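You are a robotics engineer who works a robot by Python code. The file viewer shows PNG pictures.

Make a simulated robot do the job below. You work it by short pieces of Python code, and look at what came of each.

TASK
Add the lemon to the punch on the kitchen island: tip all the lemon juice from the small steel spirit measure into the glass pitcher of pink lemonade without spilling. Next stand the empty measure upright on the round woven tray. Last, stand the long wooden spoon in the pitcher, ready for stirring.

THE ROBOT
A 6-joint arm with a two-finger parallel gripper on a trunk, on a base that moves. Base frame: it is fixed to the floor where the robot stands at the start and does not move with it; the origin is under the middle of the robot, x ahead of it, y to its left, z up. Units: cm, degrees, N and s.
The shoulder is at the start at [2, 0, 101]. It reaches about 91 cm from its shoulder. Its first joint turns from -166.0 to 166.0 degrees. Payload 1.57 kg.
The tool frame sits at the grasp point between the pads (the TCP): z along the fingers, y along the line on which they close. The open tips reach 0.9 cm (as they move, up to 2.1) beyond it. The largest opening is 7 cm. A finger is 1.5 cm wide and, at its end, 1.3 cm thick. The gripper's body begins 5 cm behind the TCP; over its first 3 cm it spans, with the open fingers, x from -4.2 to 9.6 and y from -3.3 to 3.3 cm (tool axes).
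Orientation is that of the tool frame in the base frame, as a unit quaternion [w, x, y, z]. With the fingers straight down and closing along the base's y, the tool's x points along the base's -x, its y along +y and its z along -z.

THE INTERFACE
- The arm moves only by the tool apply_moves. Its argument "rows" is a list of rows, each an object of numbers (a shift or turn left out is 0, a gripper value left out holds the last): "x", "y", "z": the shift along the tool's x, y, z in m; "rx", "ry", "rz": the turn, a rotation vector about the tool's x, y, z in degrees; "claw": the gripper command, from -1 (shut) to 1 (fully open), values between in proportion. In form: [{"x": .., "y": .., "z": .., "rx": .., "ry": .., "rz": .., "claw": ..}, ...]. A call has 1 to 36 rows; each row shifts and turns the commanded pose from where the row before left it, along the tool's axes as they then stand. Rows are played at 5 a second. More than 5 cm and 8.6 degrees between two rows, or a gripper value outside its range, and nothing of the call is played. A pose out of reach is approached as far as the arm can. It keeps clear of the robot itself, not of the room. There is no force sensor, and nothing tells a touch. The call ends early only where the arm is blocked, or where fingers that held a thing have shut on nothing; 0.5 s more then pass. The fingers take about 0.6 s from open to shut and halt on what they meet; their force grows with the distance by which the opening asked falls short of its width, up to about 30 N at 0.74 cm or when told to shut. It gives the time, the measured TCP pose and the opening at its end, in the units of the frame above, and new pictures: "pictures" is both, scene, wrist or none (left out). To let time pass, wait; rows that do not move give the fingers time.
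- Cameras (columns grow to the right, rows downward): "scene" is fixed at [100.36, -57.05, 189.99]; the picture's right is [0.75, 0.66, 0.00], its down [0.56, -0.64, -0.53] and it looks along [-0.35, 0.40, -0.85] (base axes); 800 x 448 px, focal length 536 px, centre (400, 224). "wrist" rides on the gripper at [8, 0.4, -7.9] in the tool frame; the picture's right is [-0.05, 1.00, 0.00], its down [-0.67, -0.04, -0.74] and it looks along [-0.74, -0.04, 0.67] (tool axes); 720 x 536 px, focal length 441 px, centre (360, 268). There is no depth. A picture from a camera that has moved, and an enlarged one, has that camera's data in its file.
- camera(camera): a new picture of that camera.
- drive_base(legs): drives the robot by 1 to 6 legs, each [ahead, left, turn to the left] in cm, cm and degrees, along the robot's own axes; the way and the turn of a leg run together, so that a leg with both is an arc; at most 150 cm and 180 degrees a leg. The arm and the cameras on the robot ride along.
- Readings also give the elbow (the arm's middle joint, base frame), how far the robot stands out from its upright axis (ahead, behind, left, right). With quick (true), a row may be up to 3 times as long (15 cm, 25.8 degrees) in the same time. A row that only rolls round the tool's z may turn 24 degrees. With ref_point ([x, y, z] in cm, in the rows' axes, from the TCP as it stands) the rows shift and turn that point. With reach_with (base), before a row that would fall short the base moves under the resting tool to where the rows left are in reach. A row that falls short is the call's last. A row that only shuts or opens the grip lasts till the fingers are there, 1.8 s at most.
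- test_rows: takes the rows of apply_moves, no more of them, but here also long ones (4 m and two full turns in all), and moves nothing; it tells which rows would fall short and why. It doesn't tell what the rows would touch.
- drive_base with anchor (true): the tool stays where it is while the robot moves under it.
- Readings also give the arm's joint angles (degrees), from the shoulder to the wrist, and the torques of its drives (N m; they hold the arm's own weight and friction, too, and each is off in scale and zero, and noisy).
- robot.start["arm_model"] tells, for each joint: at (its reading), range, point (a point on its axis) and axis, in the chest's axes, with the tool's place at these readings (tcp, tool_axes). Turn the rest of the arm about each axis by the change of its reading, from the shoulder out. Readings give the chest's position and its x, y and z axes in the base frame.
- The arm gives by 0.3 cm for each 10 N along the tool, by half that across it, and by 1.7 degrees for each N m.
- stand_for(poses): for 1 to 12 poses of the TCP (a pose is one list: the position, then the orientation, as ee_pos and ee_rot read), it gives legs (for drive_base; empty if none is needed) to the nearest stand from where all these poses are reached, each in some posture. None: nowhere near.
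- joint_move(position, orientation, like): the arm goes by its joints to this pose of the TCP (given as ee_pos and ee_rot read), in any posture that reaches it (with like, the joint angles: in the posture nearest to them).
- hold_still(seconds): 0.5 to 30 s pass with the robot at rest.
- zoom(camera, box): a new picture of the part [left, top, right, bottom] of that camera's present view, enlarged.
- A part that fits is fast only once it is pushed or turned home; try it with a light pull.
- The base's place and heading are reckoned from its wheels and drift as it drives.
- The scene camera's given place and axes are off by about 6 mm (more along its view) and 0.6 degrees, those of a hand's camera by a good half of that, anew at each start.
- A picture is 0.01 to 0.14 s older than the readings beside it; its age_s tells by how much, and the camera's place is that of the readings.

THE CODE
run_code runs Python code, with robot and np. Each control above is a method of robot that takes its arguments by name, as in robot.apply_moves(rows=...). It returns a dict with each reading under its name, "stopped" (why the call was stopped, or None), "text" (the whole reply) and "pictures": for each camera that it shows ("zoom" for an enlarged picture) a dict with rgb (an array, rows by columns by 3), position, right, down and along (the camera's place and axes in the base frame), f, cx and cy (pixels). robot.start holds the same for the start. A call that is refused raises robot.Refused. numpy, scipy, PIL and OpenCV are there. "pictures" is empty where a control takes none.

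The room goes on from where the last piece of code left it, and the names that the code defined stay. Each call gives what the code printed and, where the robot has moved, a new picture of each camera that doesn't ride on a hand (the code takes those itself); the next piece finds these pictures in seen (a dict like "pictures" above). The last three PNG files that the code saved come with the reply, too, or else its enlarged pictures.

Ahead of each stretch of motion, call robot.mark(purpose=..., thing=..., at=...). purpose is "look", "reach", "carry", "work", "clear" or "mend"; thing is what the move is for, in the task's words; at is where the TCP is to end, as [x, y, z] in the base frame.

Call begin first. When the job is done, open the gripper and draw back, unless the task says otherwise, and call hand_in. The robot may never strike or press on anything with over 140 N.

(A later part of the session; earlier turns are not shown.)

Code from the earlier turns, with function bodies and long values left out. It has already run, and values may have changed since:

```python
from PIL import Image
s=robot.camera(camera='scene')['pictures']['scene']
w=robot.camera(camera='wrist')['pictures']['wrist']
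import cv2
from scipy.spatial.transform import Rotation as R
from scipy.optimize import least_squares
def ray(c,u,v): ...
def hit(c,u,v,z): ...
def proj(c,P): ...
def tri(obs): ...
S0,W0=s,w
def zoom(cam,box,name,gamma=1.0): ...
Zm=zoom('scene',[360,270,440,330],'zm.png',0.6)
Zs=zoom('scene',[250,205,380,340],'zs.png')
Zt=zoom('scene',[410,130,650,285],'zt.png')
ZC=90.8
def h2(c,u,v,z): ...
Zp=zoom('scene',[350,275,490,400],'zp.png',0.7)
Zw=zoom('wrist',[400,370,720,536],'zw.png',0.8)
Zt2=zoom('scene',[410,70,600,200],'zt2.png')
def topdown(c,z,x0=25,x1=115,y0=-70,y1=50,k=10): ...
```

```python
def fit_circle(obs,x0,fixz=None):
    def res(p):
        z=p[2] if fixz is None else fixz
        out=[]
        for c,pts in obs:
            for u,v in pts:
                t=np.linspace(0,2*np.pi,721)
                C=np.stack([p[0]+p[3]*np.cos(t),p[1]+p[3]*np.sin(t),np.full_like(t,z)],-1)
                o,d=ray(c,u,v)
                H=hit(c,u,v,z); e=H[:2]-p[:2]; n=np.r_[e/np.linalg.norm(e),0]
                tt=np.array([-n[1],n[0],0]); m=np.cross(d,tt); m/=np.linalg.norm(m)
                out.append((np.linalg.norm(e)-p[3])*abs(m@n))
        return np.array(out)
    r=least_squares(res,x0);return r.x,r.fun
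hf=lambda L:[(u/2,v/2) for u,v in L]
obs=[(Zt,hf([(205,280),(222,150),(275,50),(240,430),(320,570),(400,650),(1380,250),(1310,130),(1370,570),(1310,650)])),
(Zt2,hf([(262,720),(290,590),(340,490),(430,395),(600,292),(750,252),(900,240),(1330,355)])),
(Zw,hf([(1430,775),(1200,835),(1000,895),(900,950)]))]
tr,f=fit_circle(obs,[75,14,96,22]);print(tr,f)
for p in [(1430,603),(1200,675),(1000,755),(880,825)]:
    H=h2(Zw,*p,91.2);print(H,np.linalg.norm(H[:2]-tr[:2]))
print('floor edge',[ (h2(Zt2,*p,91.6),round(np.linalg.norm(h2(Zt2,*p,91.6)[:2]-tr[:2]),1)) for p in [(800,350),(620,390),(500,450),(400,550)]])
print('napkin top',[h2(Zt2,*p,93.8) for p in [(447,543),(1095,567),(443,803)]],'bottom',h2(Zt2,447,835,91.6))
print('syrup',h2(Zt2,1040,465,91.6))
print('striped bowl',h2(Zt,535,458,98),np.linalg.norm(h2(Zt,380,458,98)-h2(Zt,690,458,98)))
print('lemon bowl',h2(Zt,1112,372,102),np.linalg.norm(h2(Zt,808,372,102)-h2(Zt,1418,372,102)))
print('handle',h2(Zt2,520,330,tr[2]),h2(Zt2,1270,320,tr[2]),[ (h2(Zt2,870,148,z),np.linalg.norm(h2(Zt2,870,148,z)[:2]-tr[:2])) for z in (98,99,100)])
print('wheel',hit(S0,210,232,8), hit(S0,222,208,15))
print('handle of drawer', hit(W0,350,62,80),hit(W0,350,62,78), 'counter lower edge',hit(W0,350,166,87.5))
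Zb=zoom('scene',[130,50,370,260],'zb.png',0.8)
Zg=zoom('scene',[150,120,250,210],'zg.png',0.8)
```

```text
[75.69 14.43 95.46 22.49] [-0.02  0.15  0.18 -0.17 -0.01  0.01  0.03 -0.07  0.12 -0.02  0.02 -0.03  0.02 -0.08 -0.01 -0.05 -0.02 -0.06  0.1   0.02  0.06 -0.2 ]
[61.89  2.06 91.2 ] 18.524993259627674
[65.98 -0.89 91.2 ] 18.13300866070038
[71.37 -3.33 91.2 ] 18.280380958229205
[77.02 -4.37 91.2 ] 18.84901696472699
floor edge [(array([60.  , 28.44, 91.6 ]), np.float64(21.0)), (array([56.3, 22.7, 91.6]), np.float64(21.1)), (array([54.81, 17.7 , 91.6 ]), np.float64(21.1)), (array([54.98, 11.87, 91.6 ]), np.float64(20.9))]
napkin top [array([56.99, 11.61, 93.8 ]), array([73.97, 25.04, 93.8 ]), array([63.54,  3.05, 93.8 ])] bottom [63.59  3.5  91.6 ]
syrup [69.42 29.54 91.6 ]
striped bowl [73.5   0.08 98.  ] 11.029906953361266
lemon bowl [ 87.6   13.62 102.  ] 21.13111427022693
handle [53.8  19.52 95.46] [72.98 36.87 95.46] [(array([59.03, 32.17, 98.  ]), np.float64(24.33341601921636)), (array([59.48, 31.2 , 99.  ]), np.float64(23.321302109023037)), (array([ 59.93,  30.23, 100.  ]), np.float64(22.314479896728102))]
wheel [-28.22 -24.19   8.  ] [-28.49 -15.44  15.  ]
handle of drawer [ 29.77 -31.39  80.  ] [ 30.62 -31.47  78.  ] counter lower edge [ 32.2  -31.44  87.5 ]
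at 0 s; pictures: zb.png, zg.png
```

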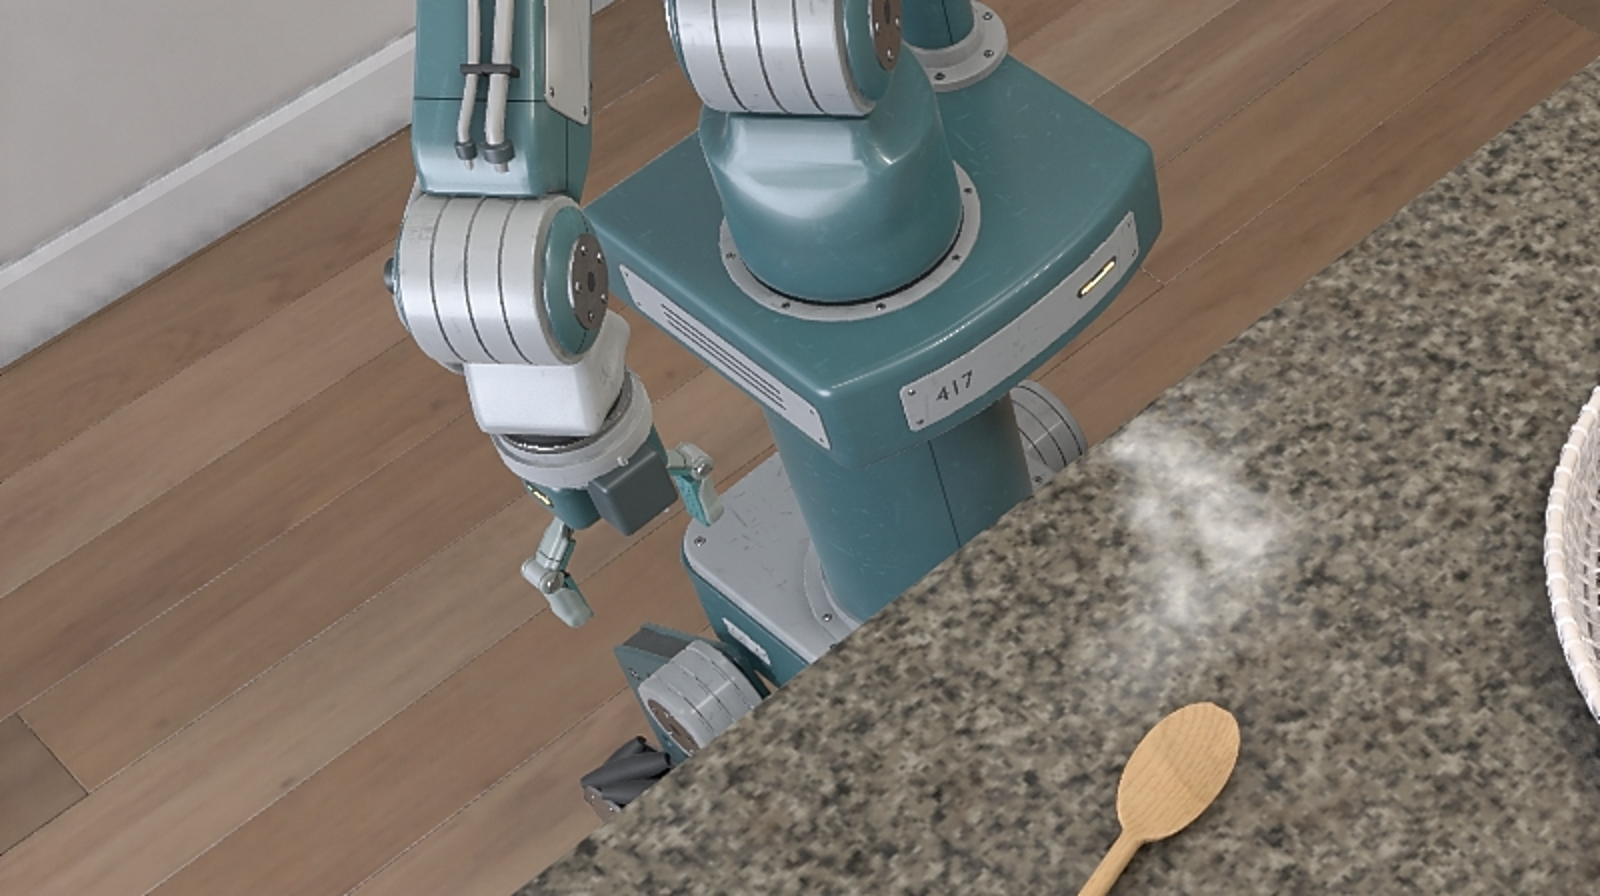

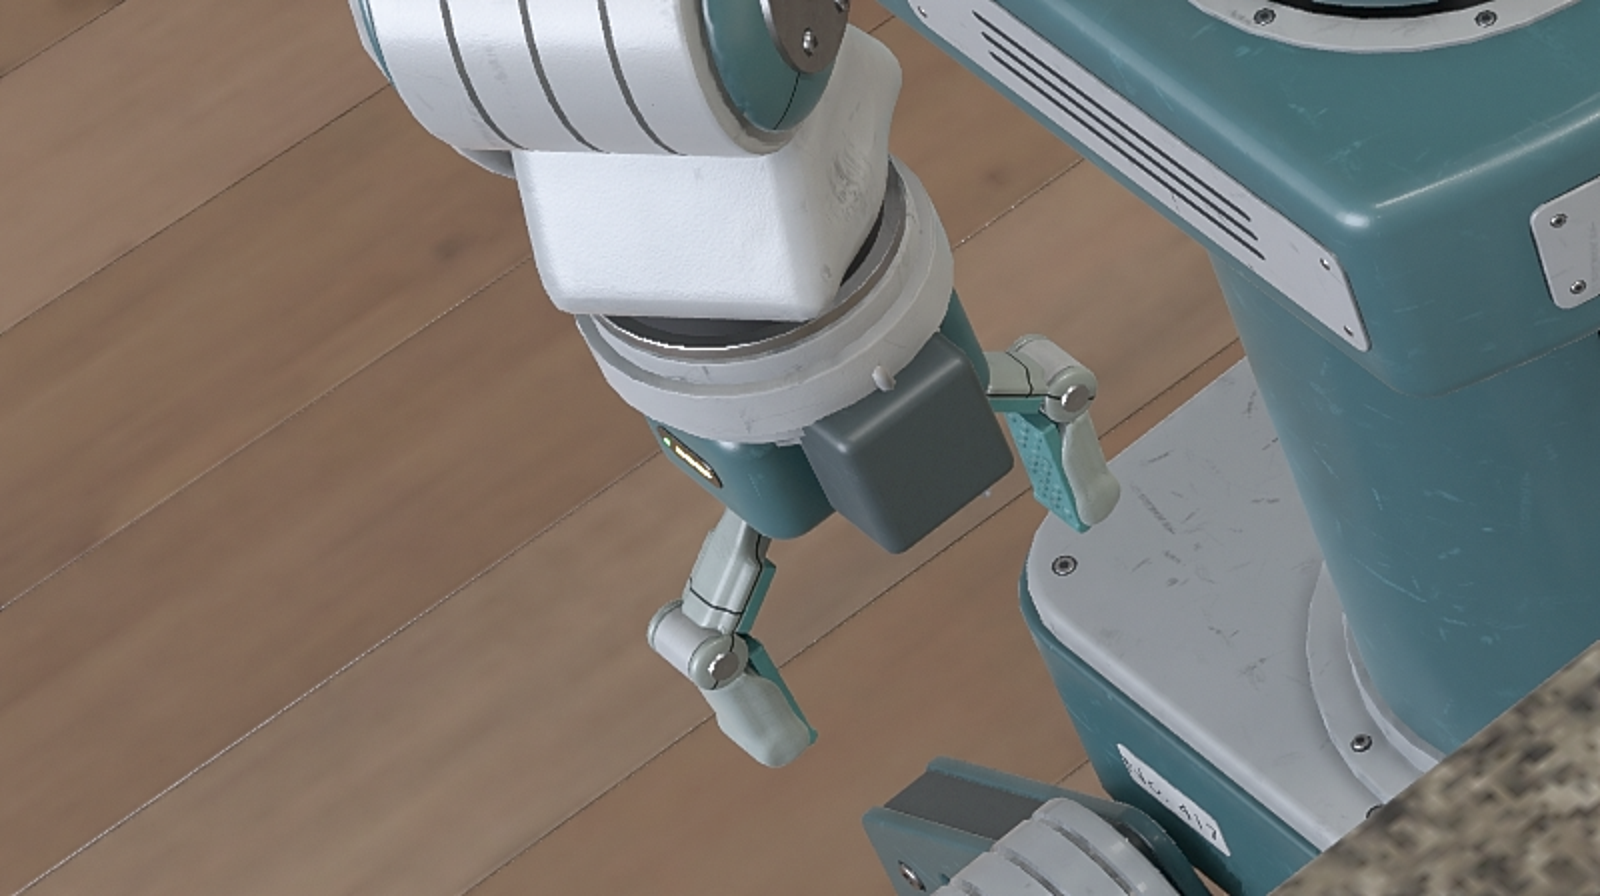

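```python
def Rq(q): return R.from_quat([q[1],q[2],q[3],q[0]]).as_matrix()
def qR(M): q=R.from_matrix(M).as_quat(); return [float(q[3]),float(q[0]),float(q[1]),float(q[2])]
P0=np.array(robot.start['ee_pos']);R0=Rq(robot.start['ee_rot'])
for (u,v),y in [((222,212),-3.47),((240,252),-3.47),((190,315),-3.47),((211,346),-3.47),((494,201),3.47),((482,240),3.47),((531,300),3.47),((512,336),3.47)]:
    o,d=ray(W0,u,v);o=R0.T@(o-P0);d=R0.T@d;print((u,v),o+d*(y-o[1])/d[1])
am=robot.start['arm_model'];JI=[0,1,3,4,5,6]
Q0=np.array(am['at'])[JI];RNG=np.array(am['range'])[JI];PT=np.array(am['point'])[JI];AX=np.array(am['axis'])[JI]
CH0=np.array(robot.start['chest position'])
def fk(q,ch=CH0,full=False):
    M=np.eye(3);t=np.zeros(3);pts=[]
    for i in range(6):
        pts.append(M@PT[i]+t+ch)
        Ri=R.from_rotvec(AX[i]/np.linalg.norm(AX[i])*np.radians(q[i]-Q0[i])).as_matrix()
        t=t+M@(PT[i]-Ri@PT[i]);M=M@Ri
    p=M@np.array(am['tcp'])+t+ch;Rm=M@np.array(am['tool_axes']).T
    return (p,Rm,np.array(pts)) if full else (p,Rm)
def ik(p,Rm,q0,ch=CH0):
    def f(q):
        a,b=fk(q,ch);return np.r_[a-p,30*R.from_matrix(b@Rm.T).as_rotvec()]
    r=least_squares(f,q0,method='lm');return r.x,float(np.linalg.norm(r.fun))
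def side(yaw,pitch,roll=0):
    B=np.array([[0,0,1],[0,-1,0],[1,0,0]],float).T  # x up, z ahead
    return R.from_euler('z',yaw,degrees=True).as_matrix()@R.from_euler('y',pitch,degrees=True).as_matrix()@B@R.from_euler('z',roll,degrees=True).as_matrix()
print(side(0,30))
for by in (0,-15,-25):
  ch=CH0+[0,by,0]
  for dy in (20,-20):
    print('base',by,'yaw off',dy)
    for name,p,pit in [('jig',(72.2,-26.6,97.3),28),('lift',(72.2,-26.6,121),28),('pit',(83,-28,119),28),('pit2',(83,-28,116),10),('tray',(60,21,98),28)]:
        p=np.array(p);rad=np.degrees(np.arctan2(p[1]-by,p[0]-2))
        q,e=ik(p,side(rad+dy,pit),[-rad,50,60,-90*np.sign(dy),25,-90*np.sign(dy)],ch)
        print('  ',name,round(rad+dy),q.round(0),round(e,2))
```

```text
(222, 212) [ 0.68 -3.47  0.72]
(240, 252) [-1.01 -3.47  0.91]
(190, 315) [ 0.66 -3.47 -2.52]
(211, 346) [-0.71 -3.47 -2.43]
(494, 201) [0.73 3.47 0.66]
(482, 240) [-0.91  3.47  0.93]
(531, 300) [ 1.01  3.47 -2.67]
(512, 336) [-0.59  3.47 -2.47]
[[ 0.5   0.    0.87]
 [ 0.   -1.    0.  ]
 [ 0.87  0.   -0.5 ]]
base 0 yaw off 20
   jig -1 [  26.   45.   81.  -78.  -23. -116.] 0.0
   lift -1 [  26.   34.   60. -137.  -34.  -50.] 0.0
   pit 1 [  24.   63.   12. -151.  -47.  -32.] 2.38
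   pit2 1 [  24.   57.   37. -106.  -26.  -77.] 0.0
   tray 40 [ -13.   27.  112.  -55.  -30. -143.] 0.0
base 0 yaw off -20
   jig -41 [ 15.  45.  81.  78. -23. 116.] 0.0
   lift -41 [ 15.  34.  60. 137. -34.  50.] 0.0
   pit -39 [ 15.  63.  12. 151. -47.  32.] 2.39
   pit2 -39 [ 14.  57.  37. 106. -26.  77.] 0.0
   tray 0 [-27.  27. 112.  55. -30. 143.] 0.0
base -15 yaw off 20
   jig 11 [  15.   39.   91.  -68.  -25. -127.] 0.0
   lift 11 [  15.   27.   72. -132.  -31.  -57.] 0.0
   pit 11 [  14.   54.   28. -147.  -43.  -38.] 0.0
   pit2 11 [ 15.  46.  56. -88. -25. -97.] 0.0
   tray 52 [ -26.   35.   98.  -64.  -26. -132.] 0.0
base -15 yaw off -20
   jig -29 [  3.  39.  91.  68. -25. 127.] 0.0
   lift -29 [  3.  27.  72. 132. -31.  57.] 0.0
   pit -29 [  4.  54.  28. 147. -43.  38.] 0.0
   pit2 -29 [  3.  46.  56.  88. -25.  97.] 0.0
   tray 12 [-38.  35.  98.  64. -26. 132.] 0.0
base -25 yaw off 20
   jig 19 [   7.   38.   94.  -66.  -25. -129.] 0.0
   lift 19 [   7.   25.   75. -130.  -31.  -58.] 0.0
   pit 18 [   7.   49.   36. -145.  -40.  -41.] 0.0
   pit2 18 [   8.   44.   60.  -84.  -26. -101.] 0.0
   tray 58 [ -33.   43.   84.  -77.  -23. -117.] 0.0
base -25 yaw off -20
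   jig -21 [ -5.  38.  93.  66. -25. 129.] 0.0
   lift -21 [ -5.  25.  75. 131. -31.  58.] 0.0
   pit -22 [ -3.  49.  36. 145. -40.  41.] 0.0
   pit2 -22 [ -4.  44.  60.  84. -26. 101.] 0.0
   tray 18 [-44.  43.  84.  77. -23. 117.] 0.0
at 0 s; pictures: none, as the robot has not moved
```

```python
J=np.array([72.2,-26.6,95.0]);Rg=side(17,27)
ch=CH0+[-1,-22,0]
pre=J-14*Rg[:,2]+[0,0,6]
qp,e=ik(pre,Rg,[10,30,90,-70,-25,-125],ch);print(pre,qp,e)
for t in np.linspace(0,1,11):
    q=Q0+(qp-Q0)*t;p,M,pts=fk(q,ch,True);print(round(t,1),p,'cam',p+M@[9.6,0,-8],'wrist',pts[4])
print(ik(J,Rg,qp,ch))
for p,M in [((83,-27,118),side(17,27)),((85,-26,118),side(17,27,90)),((85,-26,118),side(17,20,130)),((62,21.5,96),side(55,27))]:
    print(p,ik(np.array(p),M,[10,45,45,-130,-35,-50],ch))
poses=[[83,-27,118]+qR(side(17,27)),list(J)+qR(Rg),[62,21.5,96]+qR(side(55,27)),[85,-26,118]+qR(side(17,20,130))]
print(robot.stand_for(poses=[[float(x) for x in p] for p in poses])['text'])
Zgl=zoom('scene',[180,330,360,448],'zgl.png',0.7)
```

```text
[ 60.27 -30.25 107.36] [  17.12   16.73  110.28  -80.8   -30.42 -117.74] 4.173442686905867e-14
0.0 [ 24.97 -52.64  99.95] cam [ 15.37 -52.64 107.95] wrist [ 24.96 -52.64 119.06]
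0.1 [ 27.64 -55.02 100.02] cam [ 18.19 -56.08 108.12] wrist [ 27.2  -51.59 118.82]
0.2 [ 31.16 -56.76 100.63] cam [ 22.19 -58.94 109.05] wrist [ 29.39 -50.39 118.56]
0.3 [ 35.4  -57.56 101.64] cam [ 27.25 -60.74 110.56] wrist [ 31.53 -49.02 118.29]
0.4 [ 40.13 -57.19 102.89] cam [ 33.07 -61.07 112.44] wrist [ 33.6  -47.49 118.  ]
0.5 [ 45.05 -55.49 104.22] cam [ 39.22 -59.65 114.46] wrist [ 35.59 -45.8  117.71]
0.6 [ 49.78 -52.44 105.46] cam [ 45.18 -56.44 116.37] wrist [ 37.5  -43.97 117.4 ]
0.7 [ 53.97 -48.13 106.48] cam [ 50.4  -51.56 117.95] wrist [ 39.3  -41.98 117.08]
0.8 [ 57.27 -42.77 107.17] cam [ 54.4  -45.35 119.05] wrist [ 40.99 -39.86 116.74]
0.9 [ 59.43 -36.68 107.47] cam [ 56.87 -38.32 119.59] wrist [ 42.56 -37.6  116.39]
1.0 [ 60.27 -30.25 107.36] cam [ 57.62 -31.06 119.54] wrist [ 43.99 -35.22 116.04]
(array([   9.9 ,   41.85,   91.34,  -62.23,  -27.11, -133.57]), 2.5511395239645105e-14)
(83, -27, 118) (array([   8.64,   52.61,   32.63, -143.41,  -40.31,  -41.81]), 7.379077995185866e-14)
(85, -26, 118) (array([   7.53,   63.42,   12.05, -150.04,  -47.47,   57.18]), 0.4963678213611242)
(85, -26, 118) (array([   7.9 ,   55.39,   30.84, -135.14,  -34.12,   81.51]), 3.8486981152623314e-14)
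(62, 21.5, 96) (array([ -30.01,   45.5 ,   82.31,  -70.11,  -23.61, -123.47]), 3.751853643097743e-14)
legs: None
at 0 s; pictures: scene, zgl.png
```

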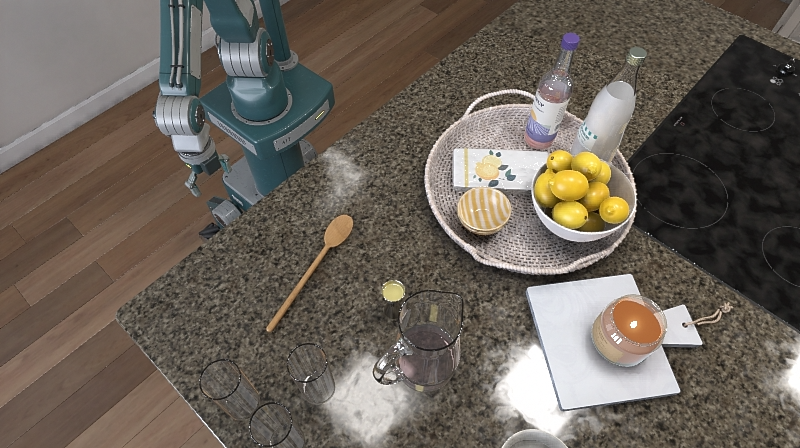

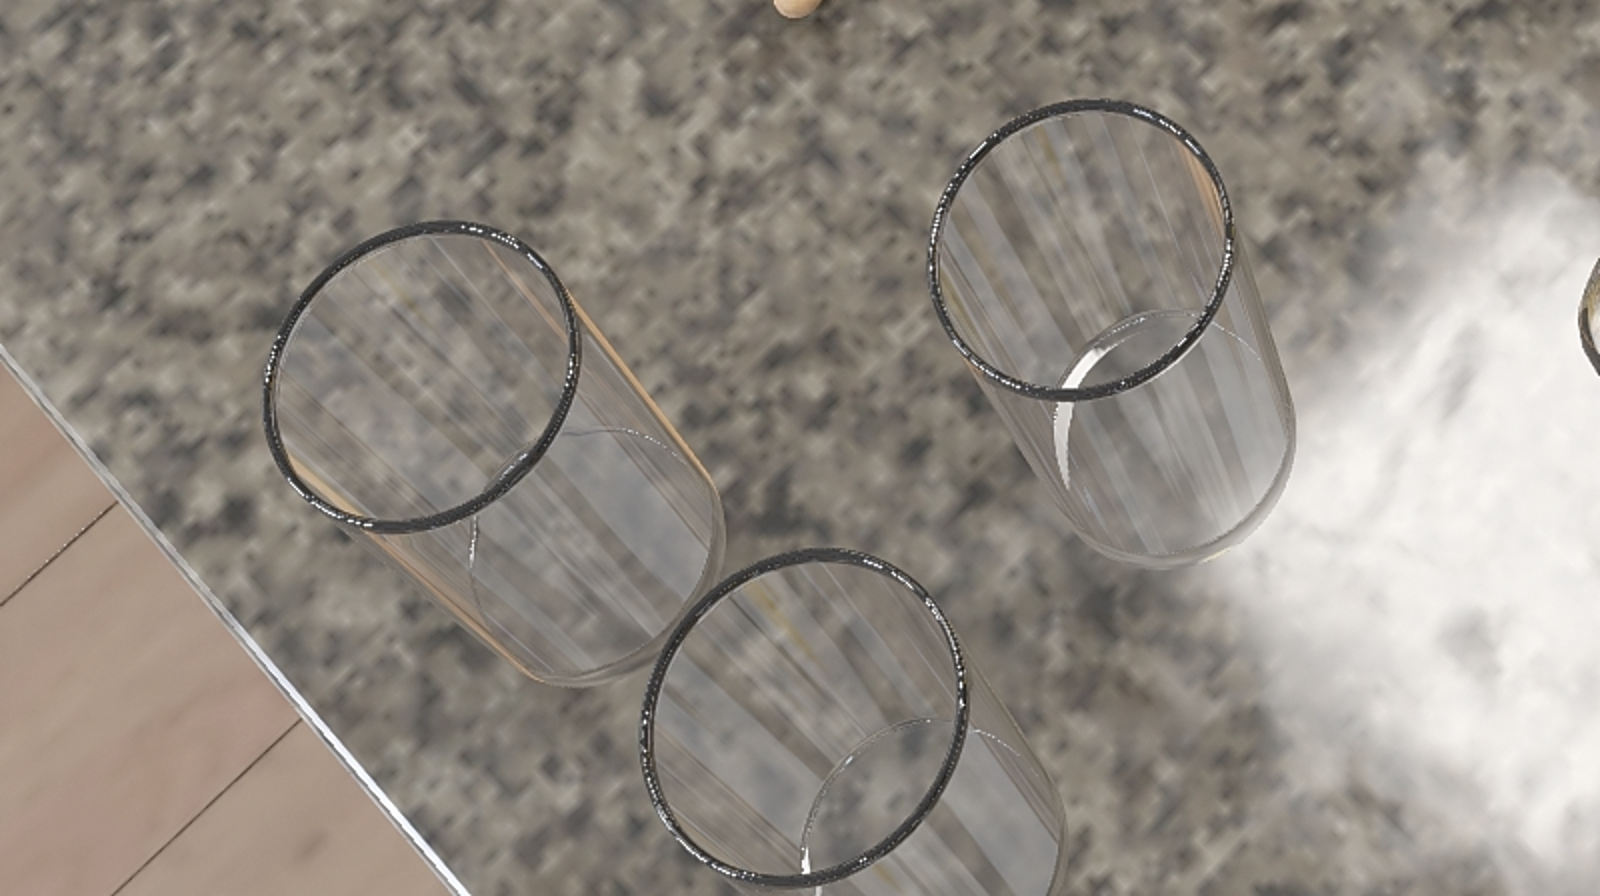

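```python
def rows_between(poses,p0,M0,claws=None):
    rows=[];p=np.array(p0,float);M=M0.copy()
    for i,(pp,MM) in enumerate(poses):
        d=M.T@(np.array(pp)-p)/100;rv=R.from_matrix(M.T@MM).as_rotvec(degrees=True)
        r=dict(x=float(d[0]),y=float(d[1]),z=float(d[2]),rx=float(rv[0]),ry=float(rv[1]),rz=float(rv[2]))
        if claws is not None and claws[i] is not None: r['claw']=float(claws[i])
        rows.append(r);p=np.array(pp,float);M=MM
    return rows
off=np.array([1,22,0])
for p,M in [((83,-27,118),side(17,27)),((82,-26,117),side(17,22)),(J,Rg),((62,21.5,96),side(55,27)),((85,-26,118),side(17,20,130)),((83,-26,119),side(17,10,120))]:
    pp=np.array(p)+off
    print(p,robot.stand_for(poses=[[float(x) for x in pp]+qR(M)])['text'],'| unshifted',robot.stand_for(poses=[[float(x) for x in p]+qR(M)])['text'])
    print('   ',robot.test_rows(rows=rows_between([(pp,M)],P0,R0))['text'])
print('glasses',h2(Zgl,595,556,ZC),h2(Zgl,1172,440,ZC),[h2(Zgl,422,378,z) for z in (104,106)])
```

```text
(83, -27, 118) legs: [[7.5, 7.5, 0.0], [0.0, 0.0, -90.0]] | unshifted legs: [[7.5, -52.5, 0.0], [0.0, 0.0, 15.0]]
    every row is in reach
(82, -26, 117) legs: [] | unshifted legs: [[0.0, -22.5, 0.0]]
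    every row is in reach
[ 72.2 -26.6  95. ] legs: [] | unshifted legs: [[0.0, -15.0, 0.0]]
    every row is in reach
(62, 21.5, 96) legs: [[0.0, 7.5, 0.0]] | unshifted legs: []
    every row is in reach
(85, -26, 118) legs: [[7.5, 7.5, 0.0], [0.0, 0.0, -90.0]] | unshifted legs: [[7.5, -52.5, 0.0], [0.0, 0.0, 15.0]]
    every row is in reach
(83, -26, 119) legs: [] | unshifted legs: [[0.0, -22.5, 0.0]]
    every row is in reach
glasses [ 63.55 -57.95  90.8 ] [ 71.92 -47.02  90.8 ] [array([ 62.87, -57.84, 104.  ]), array([ 63.74, -57.82, 106.  ])]
at 0 s; pictures: scene
```

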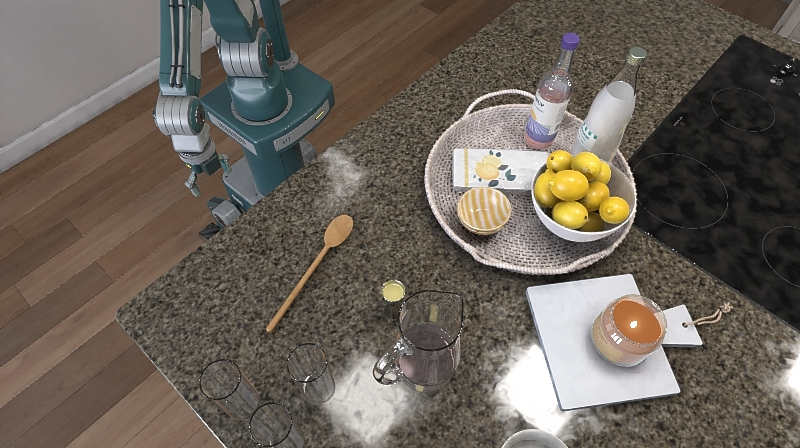

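```python
def show(r):
    global cur
    cur=r
    print('stopped',r['stopped'],'t',r['time_s'],'pos',r['ee_pos'],'w',r['gripper_width'],'q',r['joint angles'],'base',r['robot x, y, heading'])
    print('tau',r['joint torques'])
fl=lambda a:[float(x) for x in a]
q7=lambda q:fl([q[0],q[1],0,q[2],q[3],q[4],q[5]])
pre=J-14*Rg[:,2]+[0,0,7]
robot.mark(purpose='reach',thing='steel spirit measure',at=fl(pre))
r=robot.drive_base(legs=[[-0.6,-22,0]]);show(r);print(r['text'])
W1=robot.camera(camera='wrist')['pictures']['wrist']
if r['stopped'] is None:
    CH=np.array(r['chest position'])
    qp,e=ik(pre,Rg,[10,30,90,-70,-25,-125],CH)
    r=robot.joint_move(position=fl(pre),orientation=qR(Rg),like=q7(qp));show(r)
    W2=robot.camera(camera='wrist')['pictures']['wrist'];r2=r
    Image.fromarray(W2['rgb']).resize((1440,1072),Image.BICUBIC).save('w.png')
```

```text
stopped None t 2.3 pos [25.3, -52.98, 99.81] w 6.94 q [52.1, 5.9, 0.0, 119.3, 0.0, 54.8, -52.0] base [-0.58, -22.26, 0.0]
tau [0.0, -9.92, -0.7, -6.17, -0.13, -0.16, 0.05]
time_s: 2.3
ee_pos: [25.3, -52.98, 99.81]
ee_rot: [-0.001, 0.001, 1.0, 0.001]
gripper_width: 6.94
joint angles: [52.1, 5.9, 0.0, 119.3, 0.0, 54.8, -52.0]
joint torques: [0.0, -9.92, -0.7, -6.17, -0.13, -0.16, 0.05]
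elbow: [6.21, -28.21, 136.85]
robot x, y, heading: [-0.58, -22.26, 0.0]
stands out: [33.1, 33.1, 29.8, 36.6]
chest position: [-0.57, -22.35, 100.81]
chest axes: [[1.0, -0.0021, -0.0006], [0.0021, 1.0, 0.0004], [0.0006, -0.0004, 1.0]]
stopped None t 5.8 pos [60.22, -30.24, 108.4] w 6.94 q [16.8, 15.2, 0.0, 110.4, -83.0, -30.1, -115.3] base [-0.43, -22.31, 0.0]
tau [0.22, -13.27, -0.67, -7.12, 0.62, -0.75, 0.01]
at 6 s; pictures: scene, w.png
```

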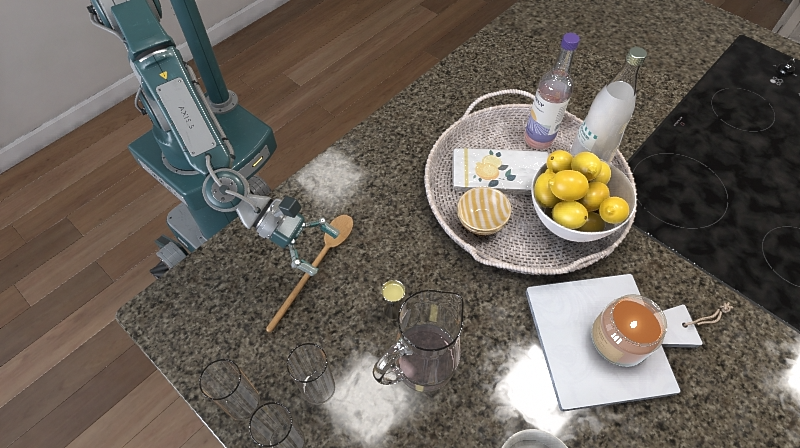

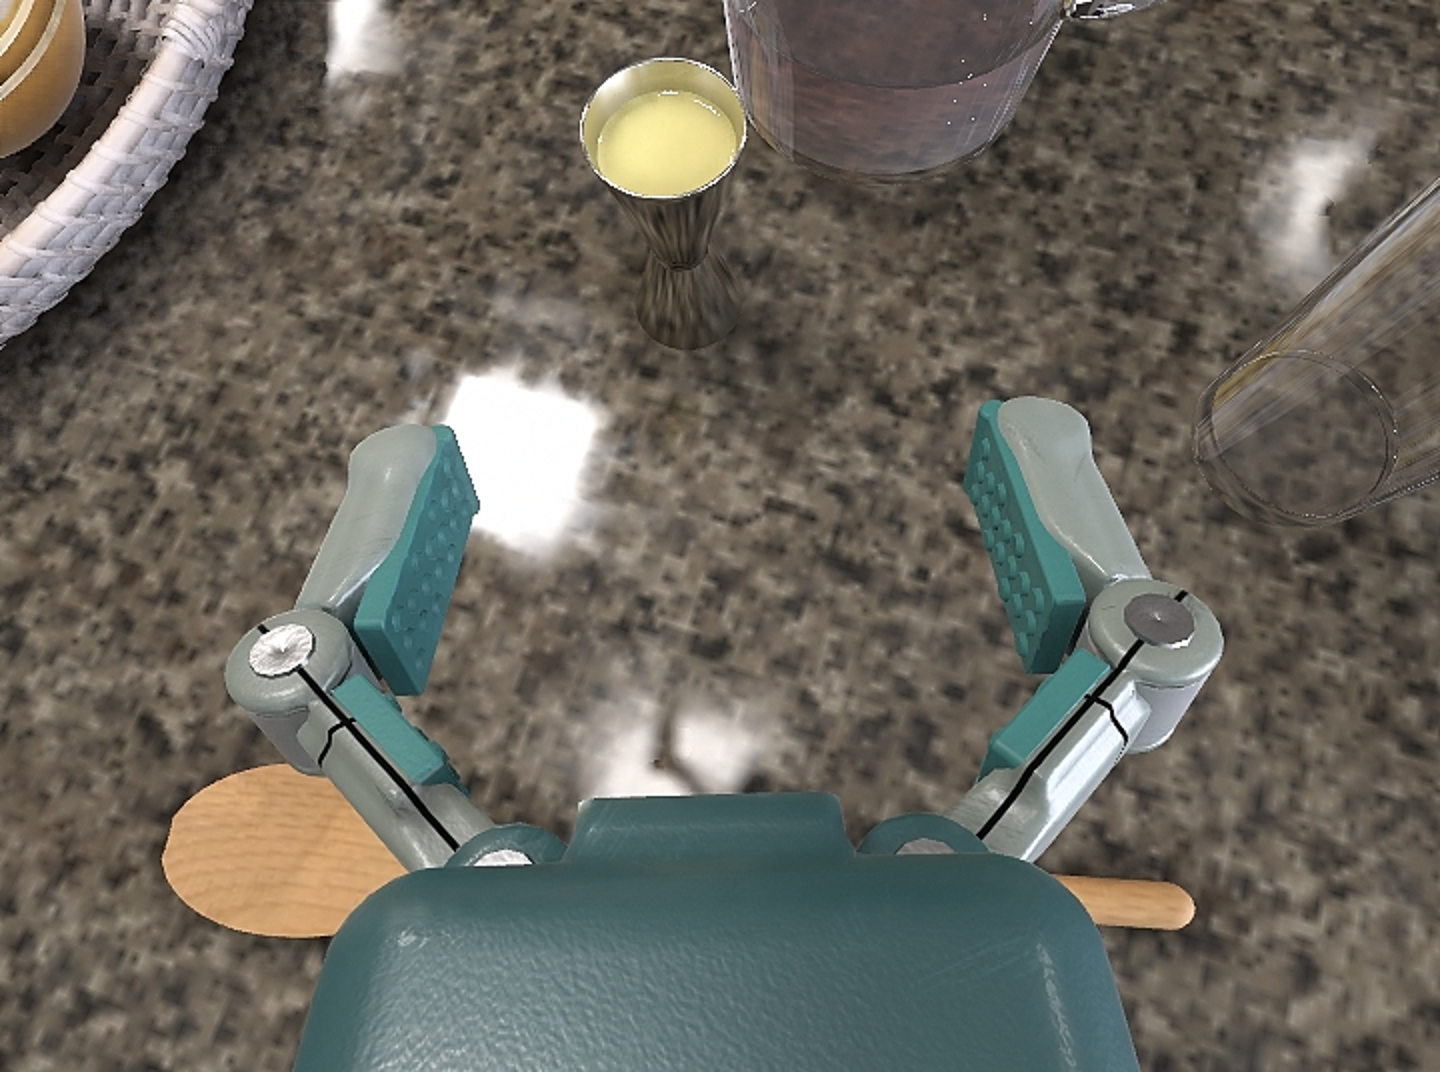

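```python
W2=robot.camera(camera='wrist')['pictures']['wrist']
Zw2=zoom('wrist',[250,15,460,185],'a.png',0.6)
Zg2=zoom('scene',[255,195,365,285],'b.png',0.8)
Zc=robot.zoom(camera='scene',box=[230,190,490,400])['pictures']['zoom']
A=topdown(W2,91,50,85,-52,-5,15);B=topdown(Zc,91,50,85,-52,-5,15)
Image.fromarray(np.hstack([A,B])).save('c.png')
print(tri([(W2,332,64),(Zm,350,155.5)]),tri([(W2,344,150),(Zm,354,301.5)]))
print('spoon end',tri([(W2,586,453),(Zs,249,412)]),'tip',tri([(W2,83,420),(Zs,511,35)]))
```

```text
(array([ 71.99, -25.66,  99.6 ]), [0.79, 0.79]) (array([ 72.12, -25.6 ,  90.53]), [0.89, 0.89])
spoon end (array([ 56.32, -44.99,  89.32]), [0.46, 0.46]) tip (array([ 51.86, -17.86,  95.8 ]), [0.7, 0.7])
at 6 s; pictures: a.png, b.png, c.png
```

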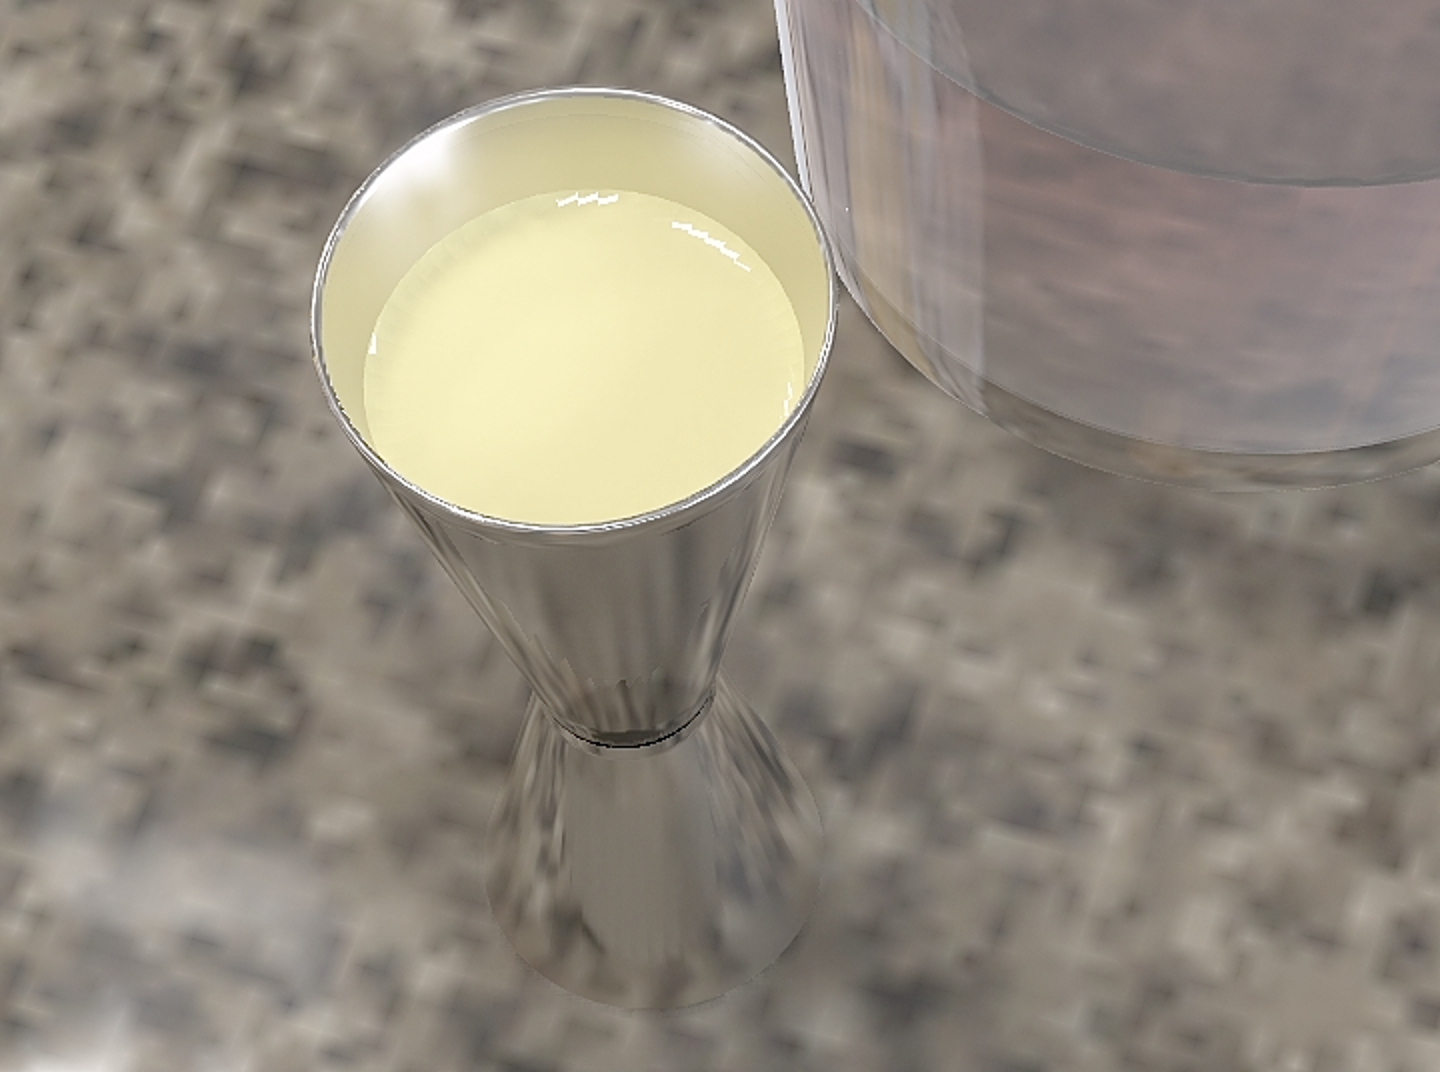

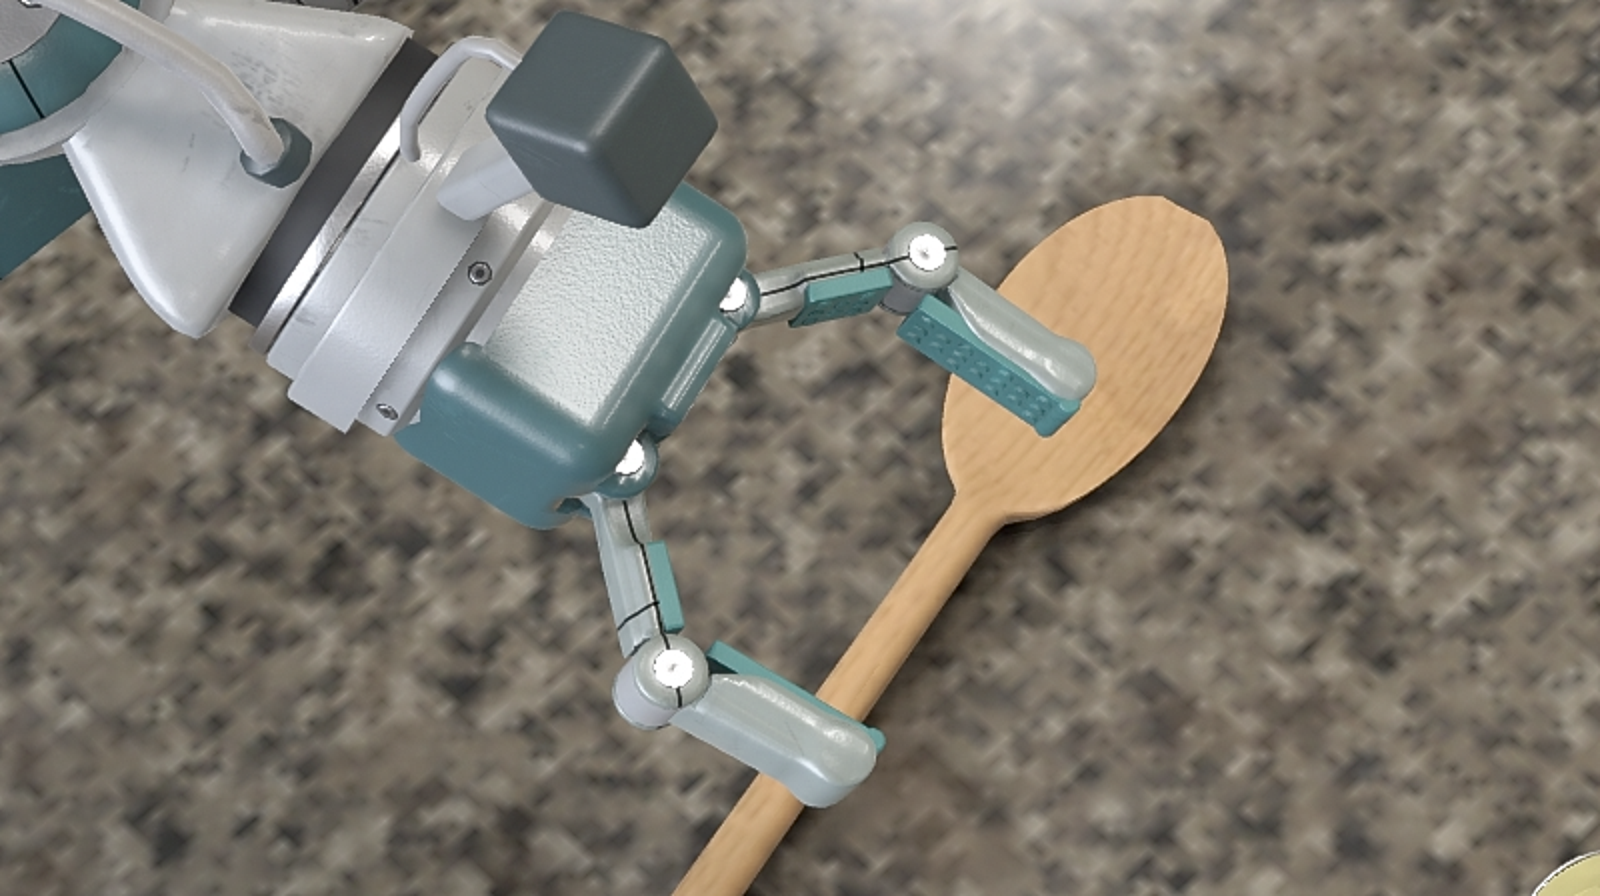

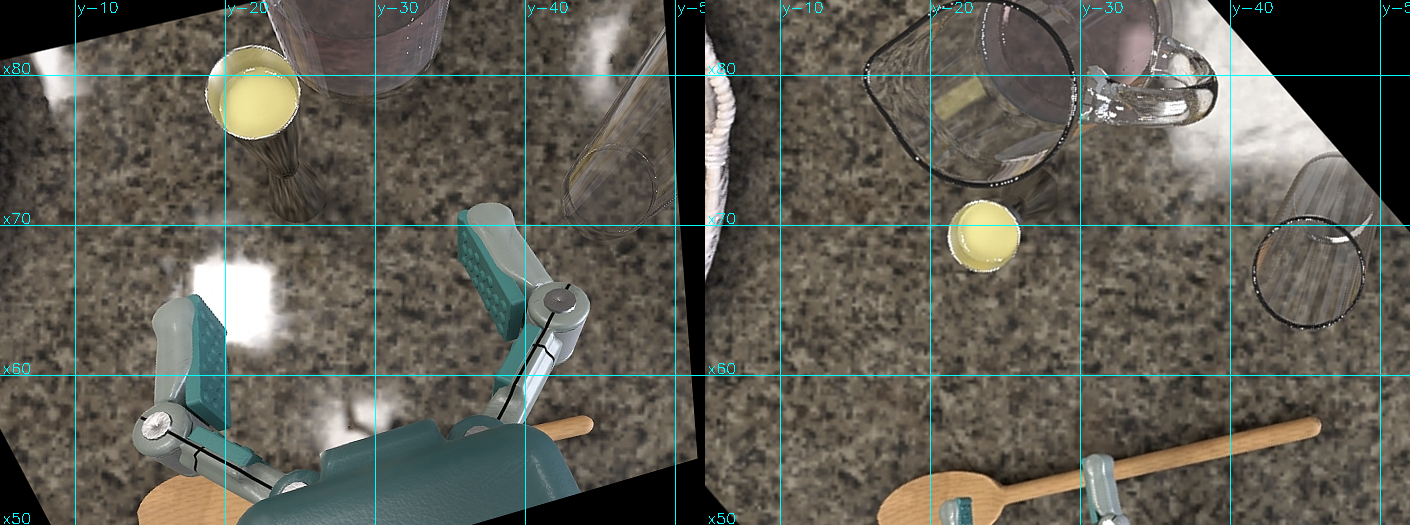

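```python
def tdg(c,z,x0,x1,y0,y1,k):
    xs=x0+np.arange(int((x1-x0)*k))/k;ys=y0+np.arange(int((y1-y0)*k))/k
    X,Y=np.meshgrid(xs,ys,indexing='ij');Pw=np.stack([X,Y,np.full_like(X,z)],-1)
    uv=proj(c,Pw).astype(np.float32);front=((Pw-c['position'])@np.array(c['along']))>1
    g=cv2.cvtColor(np.ascontiguousarray(c['rgb']),cv2.COLOR_RGB2GRAY).astype(np.float32)
    im=cv2.remap(g,uv[...,0],uv[...,1],cv2.INTER_CUBIC)
    ok=front&(uv[...,0]>1)&(uv[...,1]>1)&(uv[...,0]<g.shape[1]-2)&(uv[...,1]<g.shape[0]-2)
    im=cv2.GaussianBlur(im,(0,0),0.08*k)-cv2.GaussianBlur(im,(0,0),0.6*k)
    return im,ok
def match(ca,cb,z,reg,k=12,h=1.5,s=3,step=2,thr=0.75):
    x0,x1,y0,y1=reg;A,oa=tdg(ca,z,*reg,k);B,ob=tdg(cb,z,*reg,k);H=int(h*k);S=int(s*k);out=[]
    for i in range(H+S,A.shape[0]-H-S,int(step*k)):
        for j in range(H+S,A.shape[1]-H-S,int(step*k)):
            if not oa[i-H:i+H+1,j-H:j+H+1].all() or not ob[i,j]: continue
            T=A[i-H:i+H+1,j-H:j+H+1]
            if np.abs(T).max()>70 or T.std()<3: continue
            m=cv2.matchTemplate(B[i-H-S:i+H+S+1,j-H-S:j+H+S+1],T,cv2.TM_CCOEFF_NORMED)
            a,b=np.unravel_index(m.argmax(),m.shape)
            if m[a,b]<thr or a in(0,2*S) or b in(0,2*S): continue
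            da=.5*(m[a-1,b]-m[a+1,b])/(m[a-1,b]-2*m[a,b]+m[a+1,b]);db=.5*(m[a,b-1]-m[a,b+1])/(m[a,b-1]-2*m[a,b]+m[a,b+1])
            out.append([x0+i/k,y0+j/k,x0+(i+a+da-S)/k,y0+(j+b+db-S)/k])
    o=np.array(out)
    if len(o)<6: print('few',len(o));return None
    Hm,inl=cv2.findHomography(o[:,:2],o[:,2:],cv2.RANSAC,0.12);o=o[inl.ravel()>0]
    print('matches',len(o),'of',len(out),'shift',(o[:,2:]-o[:,:2]).mean(0),(o[:,2:]-o[:,:2]).std(0))
    Z=np.full((len(o),1),z)
    return (ca,proj(ca,np.hstack([o[:,:2],Z])),cb,proj(cb,np.hstack([o[:,2:],Z])))
def is_scene(c): return c['position'][2]>180
def corr(c,x):
    d=x[0:6] if is_scene(c) else x[6:12]
    M=np.array([c['right'],c['down'],c['along']]).T
    pos=np.array(c['position'])+M@d[:3];M2=M@R.from_rotvec(d[3:],degrees=True).as_matrix()
    if c.get('pre'):
        Rz=R.from_euler('z',x[18],degrees=True).as_matrix();pos=Rz@pos+[x[16],x[17],0];M2=Rz@M2
    o=dict(c);o.update(position=pos,right=M2[:,0],down=M2[:,1],along=M2[:,2]);return o
def hits(c,uv,z):
    d=np.array(c['along'])+np.outer((uv[:,0]-c['cx'])/c['f'],c['right'])+np.outer((uv[:,1]-c['cy'])/c['f'],c['down'])
    return c['position']+d*((z-c['position'][2])/d[:,2])[:,None]
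Zc2=robot.zoom(camera='scene',box=[100,130,400,380])['pictures']['zoom']
W0['pre']=True
MS=[m for m in [match(W2,Zc,91,(45,92,-58,0)),match(W2,Zs,91,(45,92,-58,0)),match(W1,Zc2,91,(28,60,-68,-20)),match(W0,Zs,91,(28,60,-60,-5)),match(W0,W1,91,(28,60,-68,-20))] if m]
pose=lambda r:(np.array(r['ee_pos']),Rq(r['ee_rot']))
PINS=[(W2,pose(r2),(141,325),(580,309.5)),(Zg2,pose(r2),(463,126),(337,334))]
def solve(x0=None):
    def res(x):
        o=[x[0:3]/1.2,x[3:6]/0.7,x[6:9]/0.3,x[9:12]/0.35,[(x[13]-1.1)/0.2],x[16:18]/1.0,[x[18]/0.7]]
        for ca,ua,cb,ub in MS:
            e=(hits(corr(ca,x),ua,x[12])-hits(corr(cb,x),ub,x[12]))[:,:2].ravel()
            o.append(e/0.05/np.sqrt(max(1,len(ua)/15)))
        for c,(p,M),ul,ur in PINS:
            cc=corr(c,x)
            for sg,u in((-1,ul),(1,ur)):
                X=p+M@[x[13],sg*x[14],x[15]];o.append((proj(cc,X)-u)*np.linalg.norm(X-cc['position'])/c['f']/0.05)
        return np.concatenate(o)
    if x0 is None: x0=np.r_[np.zeros(12),91,1.1,4.3,-2.8,0,0,0]
    r=least_squares(res,x0,loss='soft_l1');cov=np.linalg.inv(r.jac.T@r.jac)
    print('x',r.x,'\nsd',np.sqrt(np.diag(cov)),'cost',r.cost)
    for ca,ua,cb,ub in MS:
        e=(hits(corr(ca,r.x),ua,r.x[12])-hits(corr(cb,r.x),ub,r.x[12]))[:,:2];print('  res',e.mean(0),e.std(0))
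    return r.x
X=solve()
```

```text
matches 118 of 126 shift [ 0.02 -1.92] [0.06 0.1 ]
matches 79 of 86 shift [ 0.03 -1.94] [0.05 0.09]
matches 90 of 90 shift [-0.35 -1.85] [0.1  0.08]
matches 81 of 82 shift [-0.56 -1.38] [0.16 0.19]
matches 40 of 41 shift [-0.27  0.77] [0.07 0.23]
x [ 0.22  0.22  0.51  0.62  0.59  0.8   0.12  0.03 -0.12  0.35  0.27  0.4  91.2   0.72  4.54 -2.44  0.09  0.38 -0.03] 
sd [0.28 0.28 0.31 0.12 0.13 0.06 0.04 0.12 0.28 0.07 0.05 0.04 0.28 0.17 0.04 0.27 0.05 0.08 0.06] cost 18.835313348366462
  res [0.01 0.  ] [0.01 0.01]
  res [-0.01  0.  ] [0.01 0.02]
  res [0. 0.] [0.03 0.03]
  res [-0.  0.] [0.03 0.03]
  res [ 0. -0.] [0.03 0.01]
at 6 s; pictures: 044_zoom.png
```

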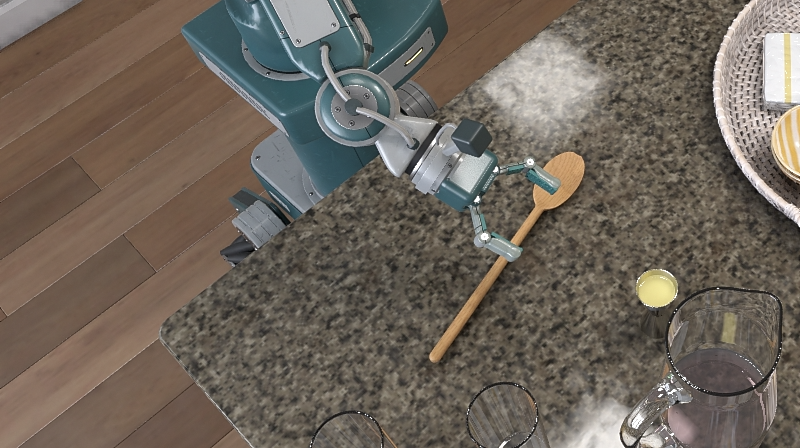

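```python
Zf1=zoom('wrist',[90,190,310,390],'a.png',0.7)
Zf2=zoom('wrist',[430,180,650,380],'b.png',0.7)
C=lambda c:corr(c,X)
def jig():
    top,f=fit_circle([(C(Zw2),hf([(312,320),(590,88),(838,290),(560,533),(385,163),(770,152),(760,462),(375,465)])),(C(Zm),hf([(524,311),(700,150),(877,311),(700,472),(577,197),(825,197),(575,425),(826,425)]))],[72,-25,100,2.1]);print('top',top,f)
    base,f=fit_circle([(C(Zw2),hf([(486,855),(824,845),(660,1010),(540,970),(775,962)])),(C(Zm),hf([(565,603),(708,735),(605,693)]))],[72,-25,91,1.9],X[12]+0.05);print('base',base,f)
    for z in (94.5,95,95.5,96):
        print(z,'waist',h2(C(Zw2),627,667,z),np.linalg.norm(h2(C(Zw2),533,680,z)-h2(C(Zw2),721,668,z))/2,np.linalg.norm(h2(C(Zw2),630,750,z)[:2]-top[:2]))
    for z in (98.5,99,99.5):
        print(z,'liq',h2(C(Zw2),584,374,z),np.linalg.norm(h2(C(Zw2),364,385,z)-h2(C(Zw2),804,363,z))/2)
    return top,base
top,base=jig()
pb,f=fit_circle([(C(W2),hf([(745,112),(790,160),(870,184),(940,172),(985,145)])),(C(Zp),hf([(850,838),(740,805),(960,805),(1020,745)]))],[83.8,-29,91.6,5]);print('pitcher base',pb,f)
for z in (111,112,113,114):
    print(fit_circle([(C(Zp),hf([(649,327),(690,452),(790,520),(900,539),(1020,497),(1090,400),(680,210),(770,135)]))],[83.8,-29,z,5],z)[0])
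```

```text
top [ 72.29 -25.11  99.91   2.17] [-0.02 -0.01  0.02  0.   -0.01  0.01  0.02 -0.   -0.02  0.02  0.01 -0.02  0.    0.01 -0.02  0.  ]
base [ 72.3  -25.14  91.46   1.92] [-0.02 -0.02  0.06  0.01  0.05 -0.08  0.04 -0.03]
94.5 waist [ 72.46 -25.06  94.5 ] 0.9547634624570748 0.7750084465736211
95 waist [ 72.15 -25.19  95.  ] 0.935431701415183 1.0902369204695703
95.5 waist [ 71.84 -25.32  95.5 ] 0.9160999403732872 1.405951062698831
96 waist [ 71.53 -25.45  96.  ] 0.8967681793313937 1.7218837463973915
98.5 liq [ 72.72 -24.95  98.5 ] 1.9359843436130686
99 liq [ 72.34 -25.11  99.  ] 1.889208255340578
99.5 liq [ 71.97 -25.27  99.5 ] 1.8424321670680852
pitcher base [ 83.76 -29.28  91.15   5.39] [-0.02 -0.   -0.    0.    0.06  0.01 -0.07  0.    0.02]
[ 83.41 -29.08 111.55   4.93]
[ 83.63 -29.43 110.89   4.87]
[ 83.85 -29.78 112.97   4.81]
[ 84.07 -30.14 114.     4.75]
at 6 s; pictures: a.png, b.png
```

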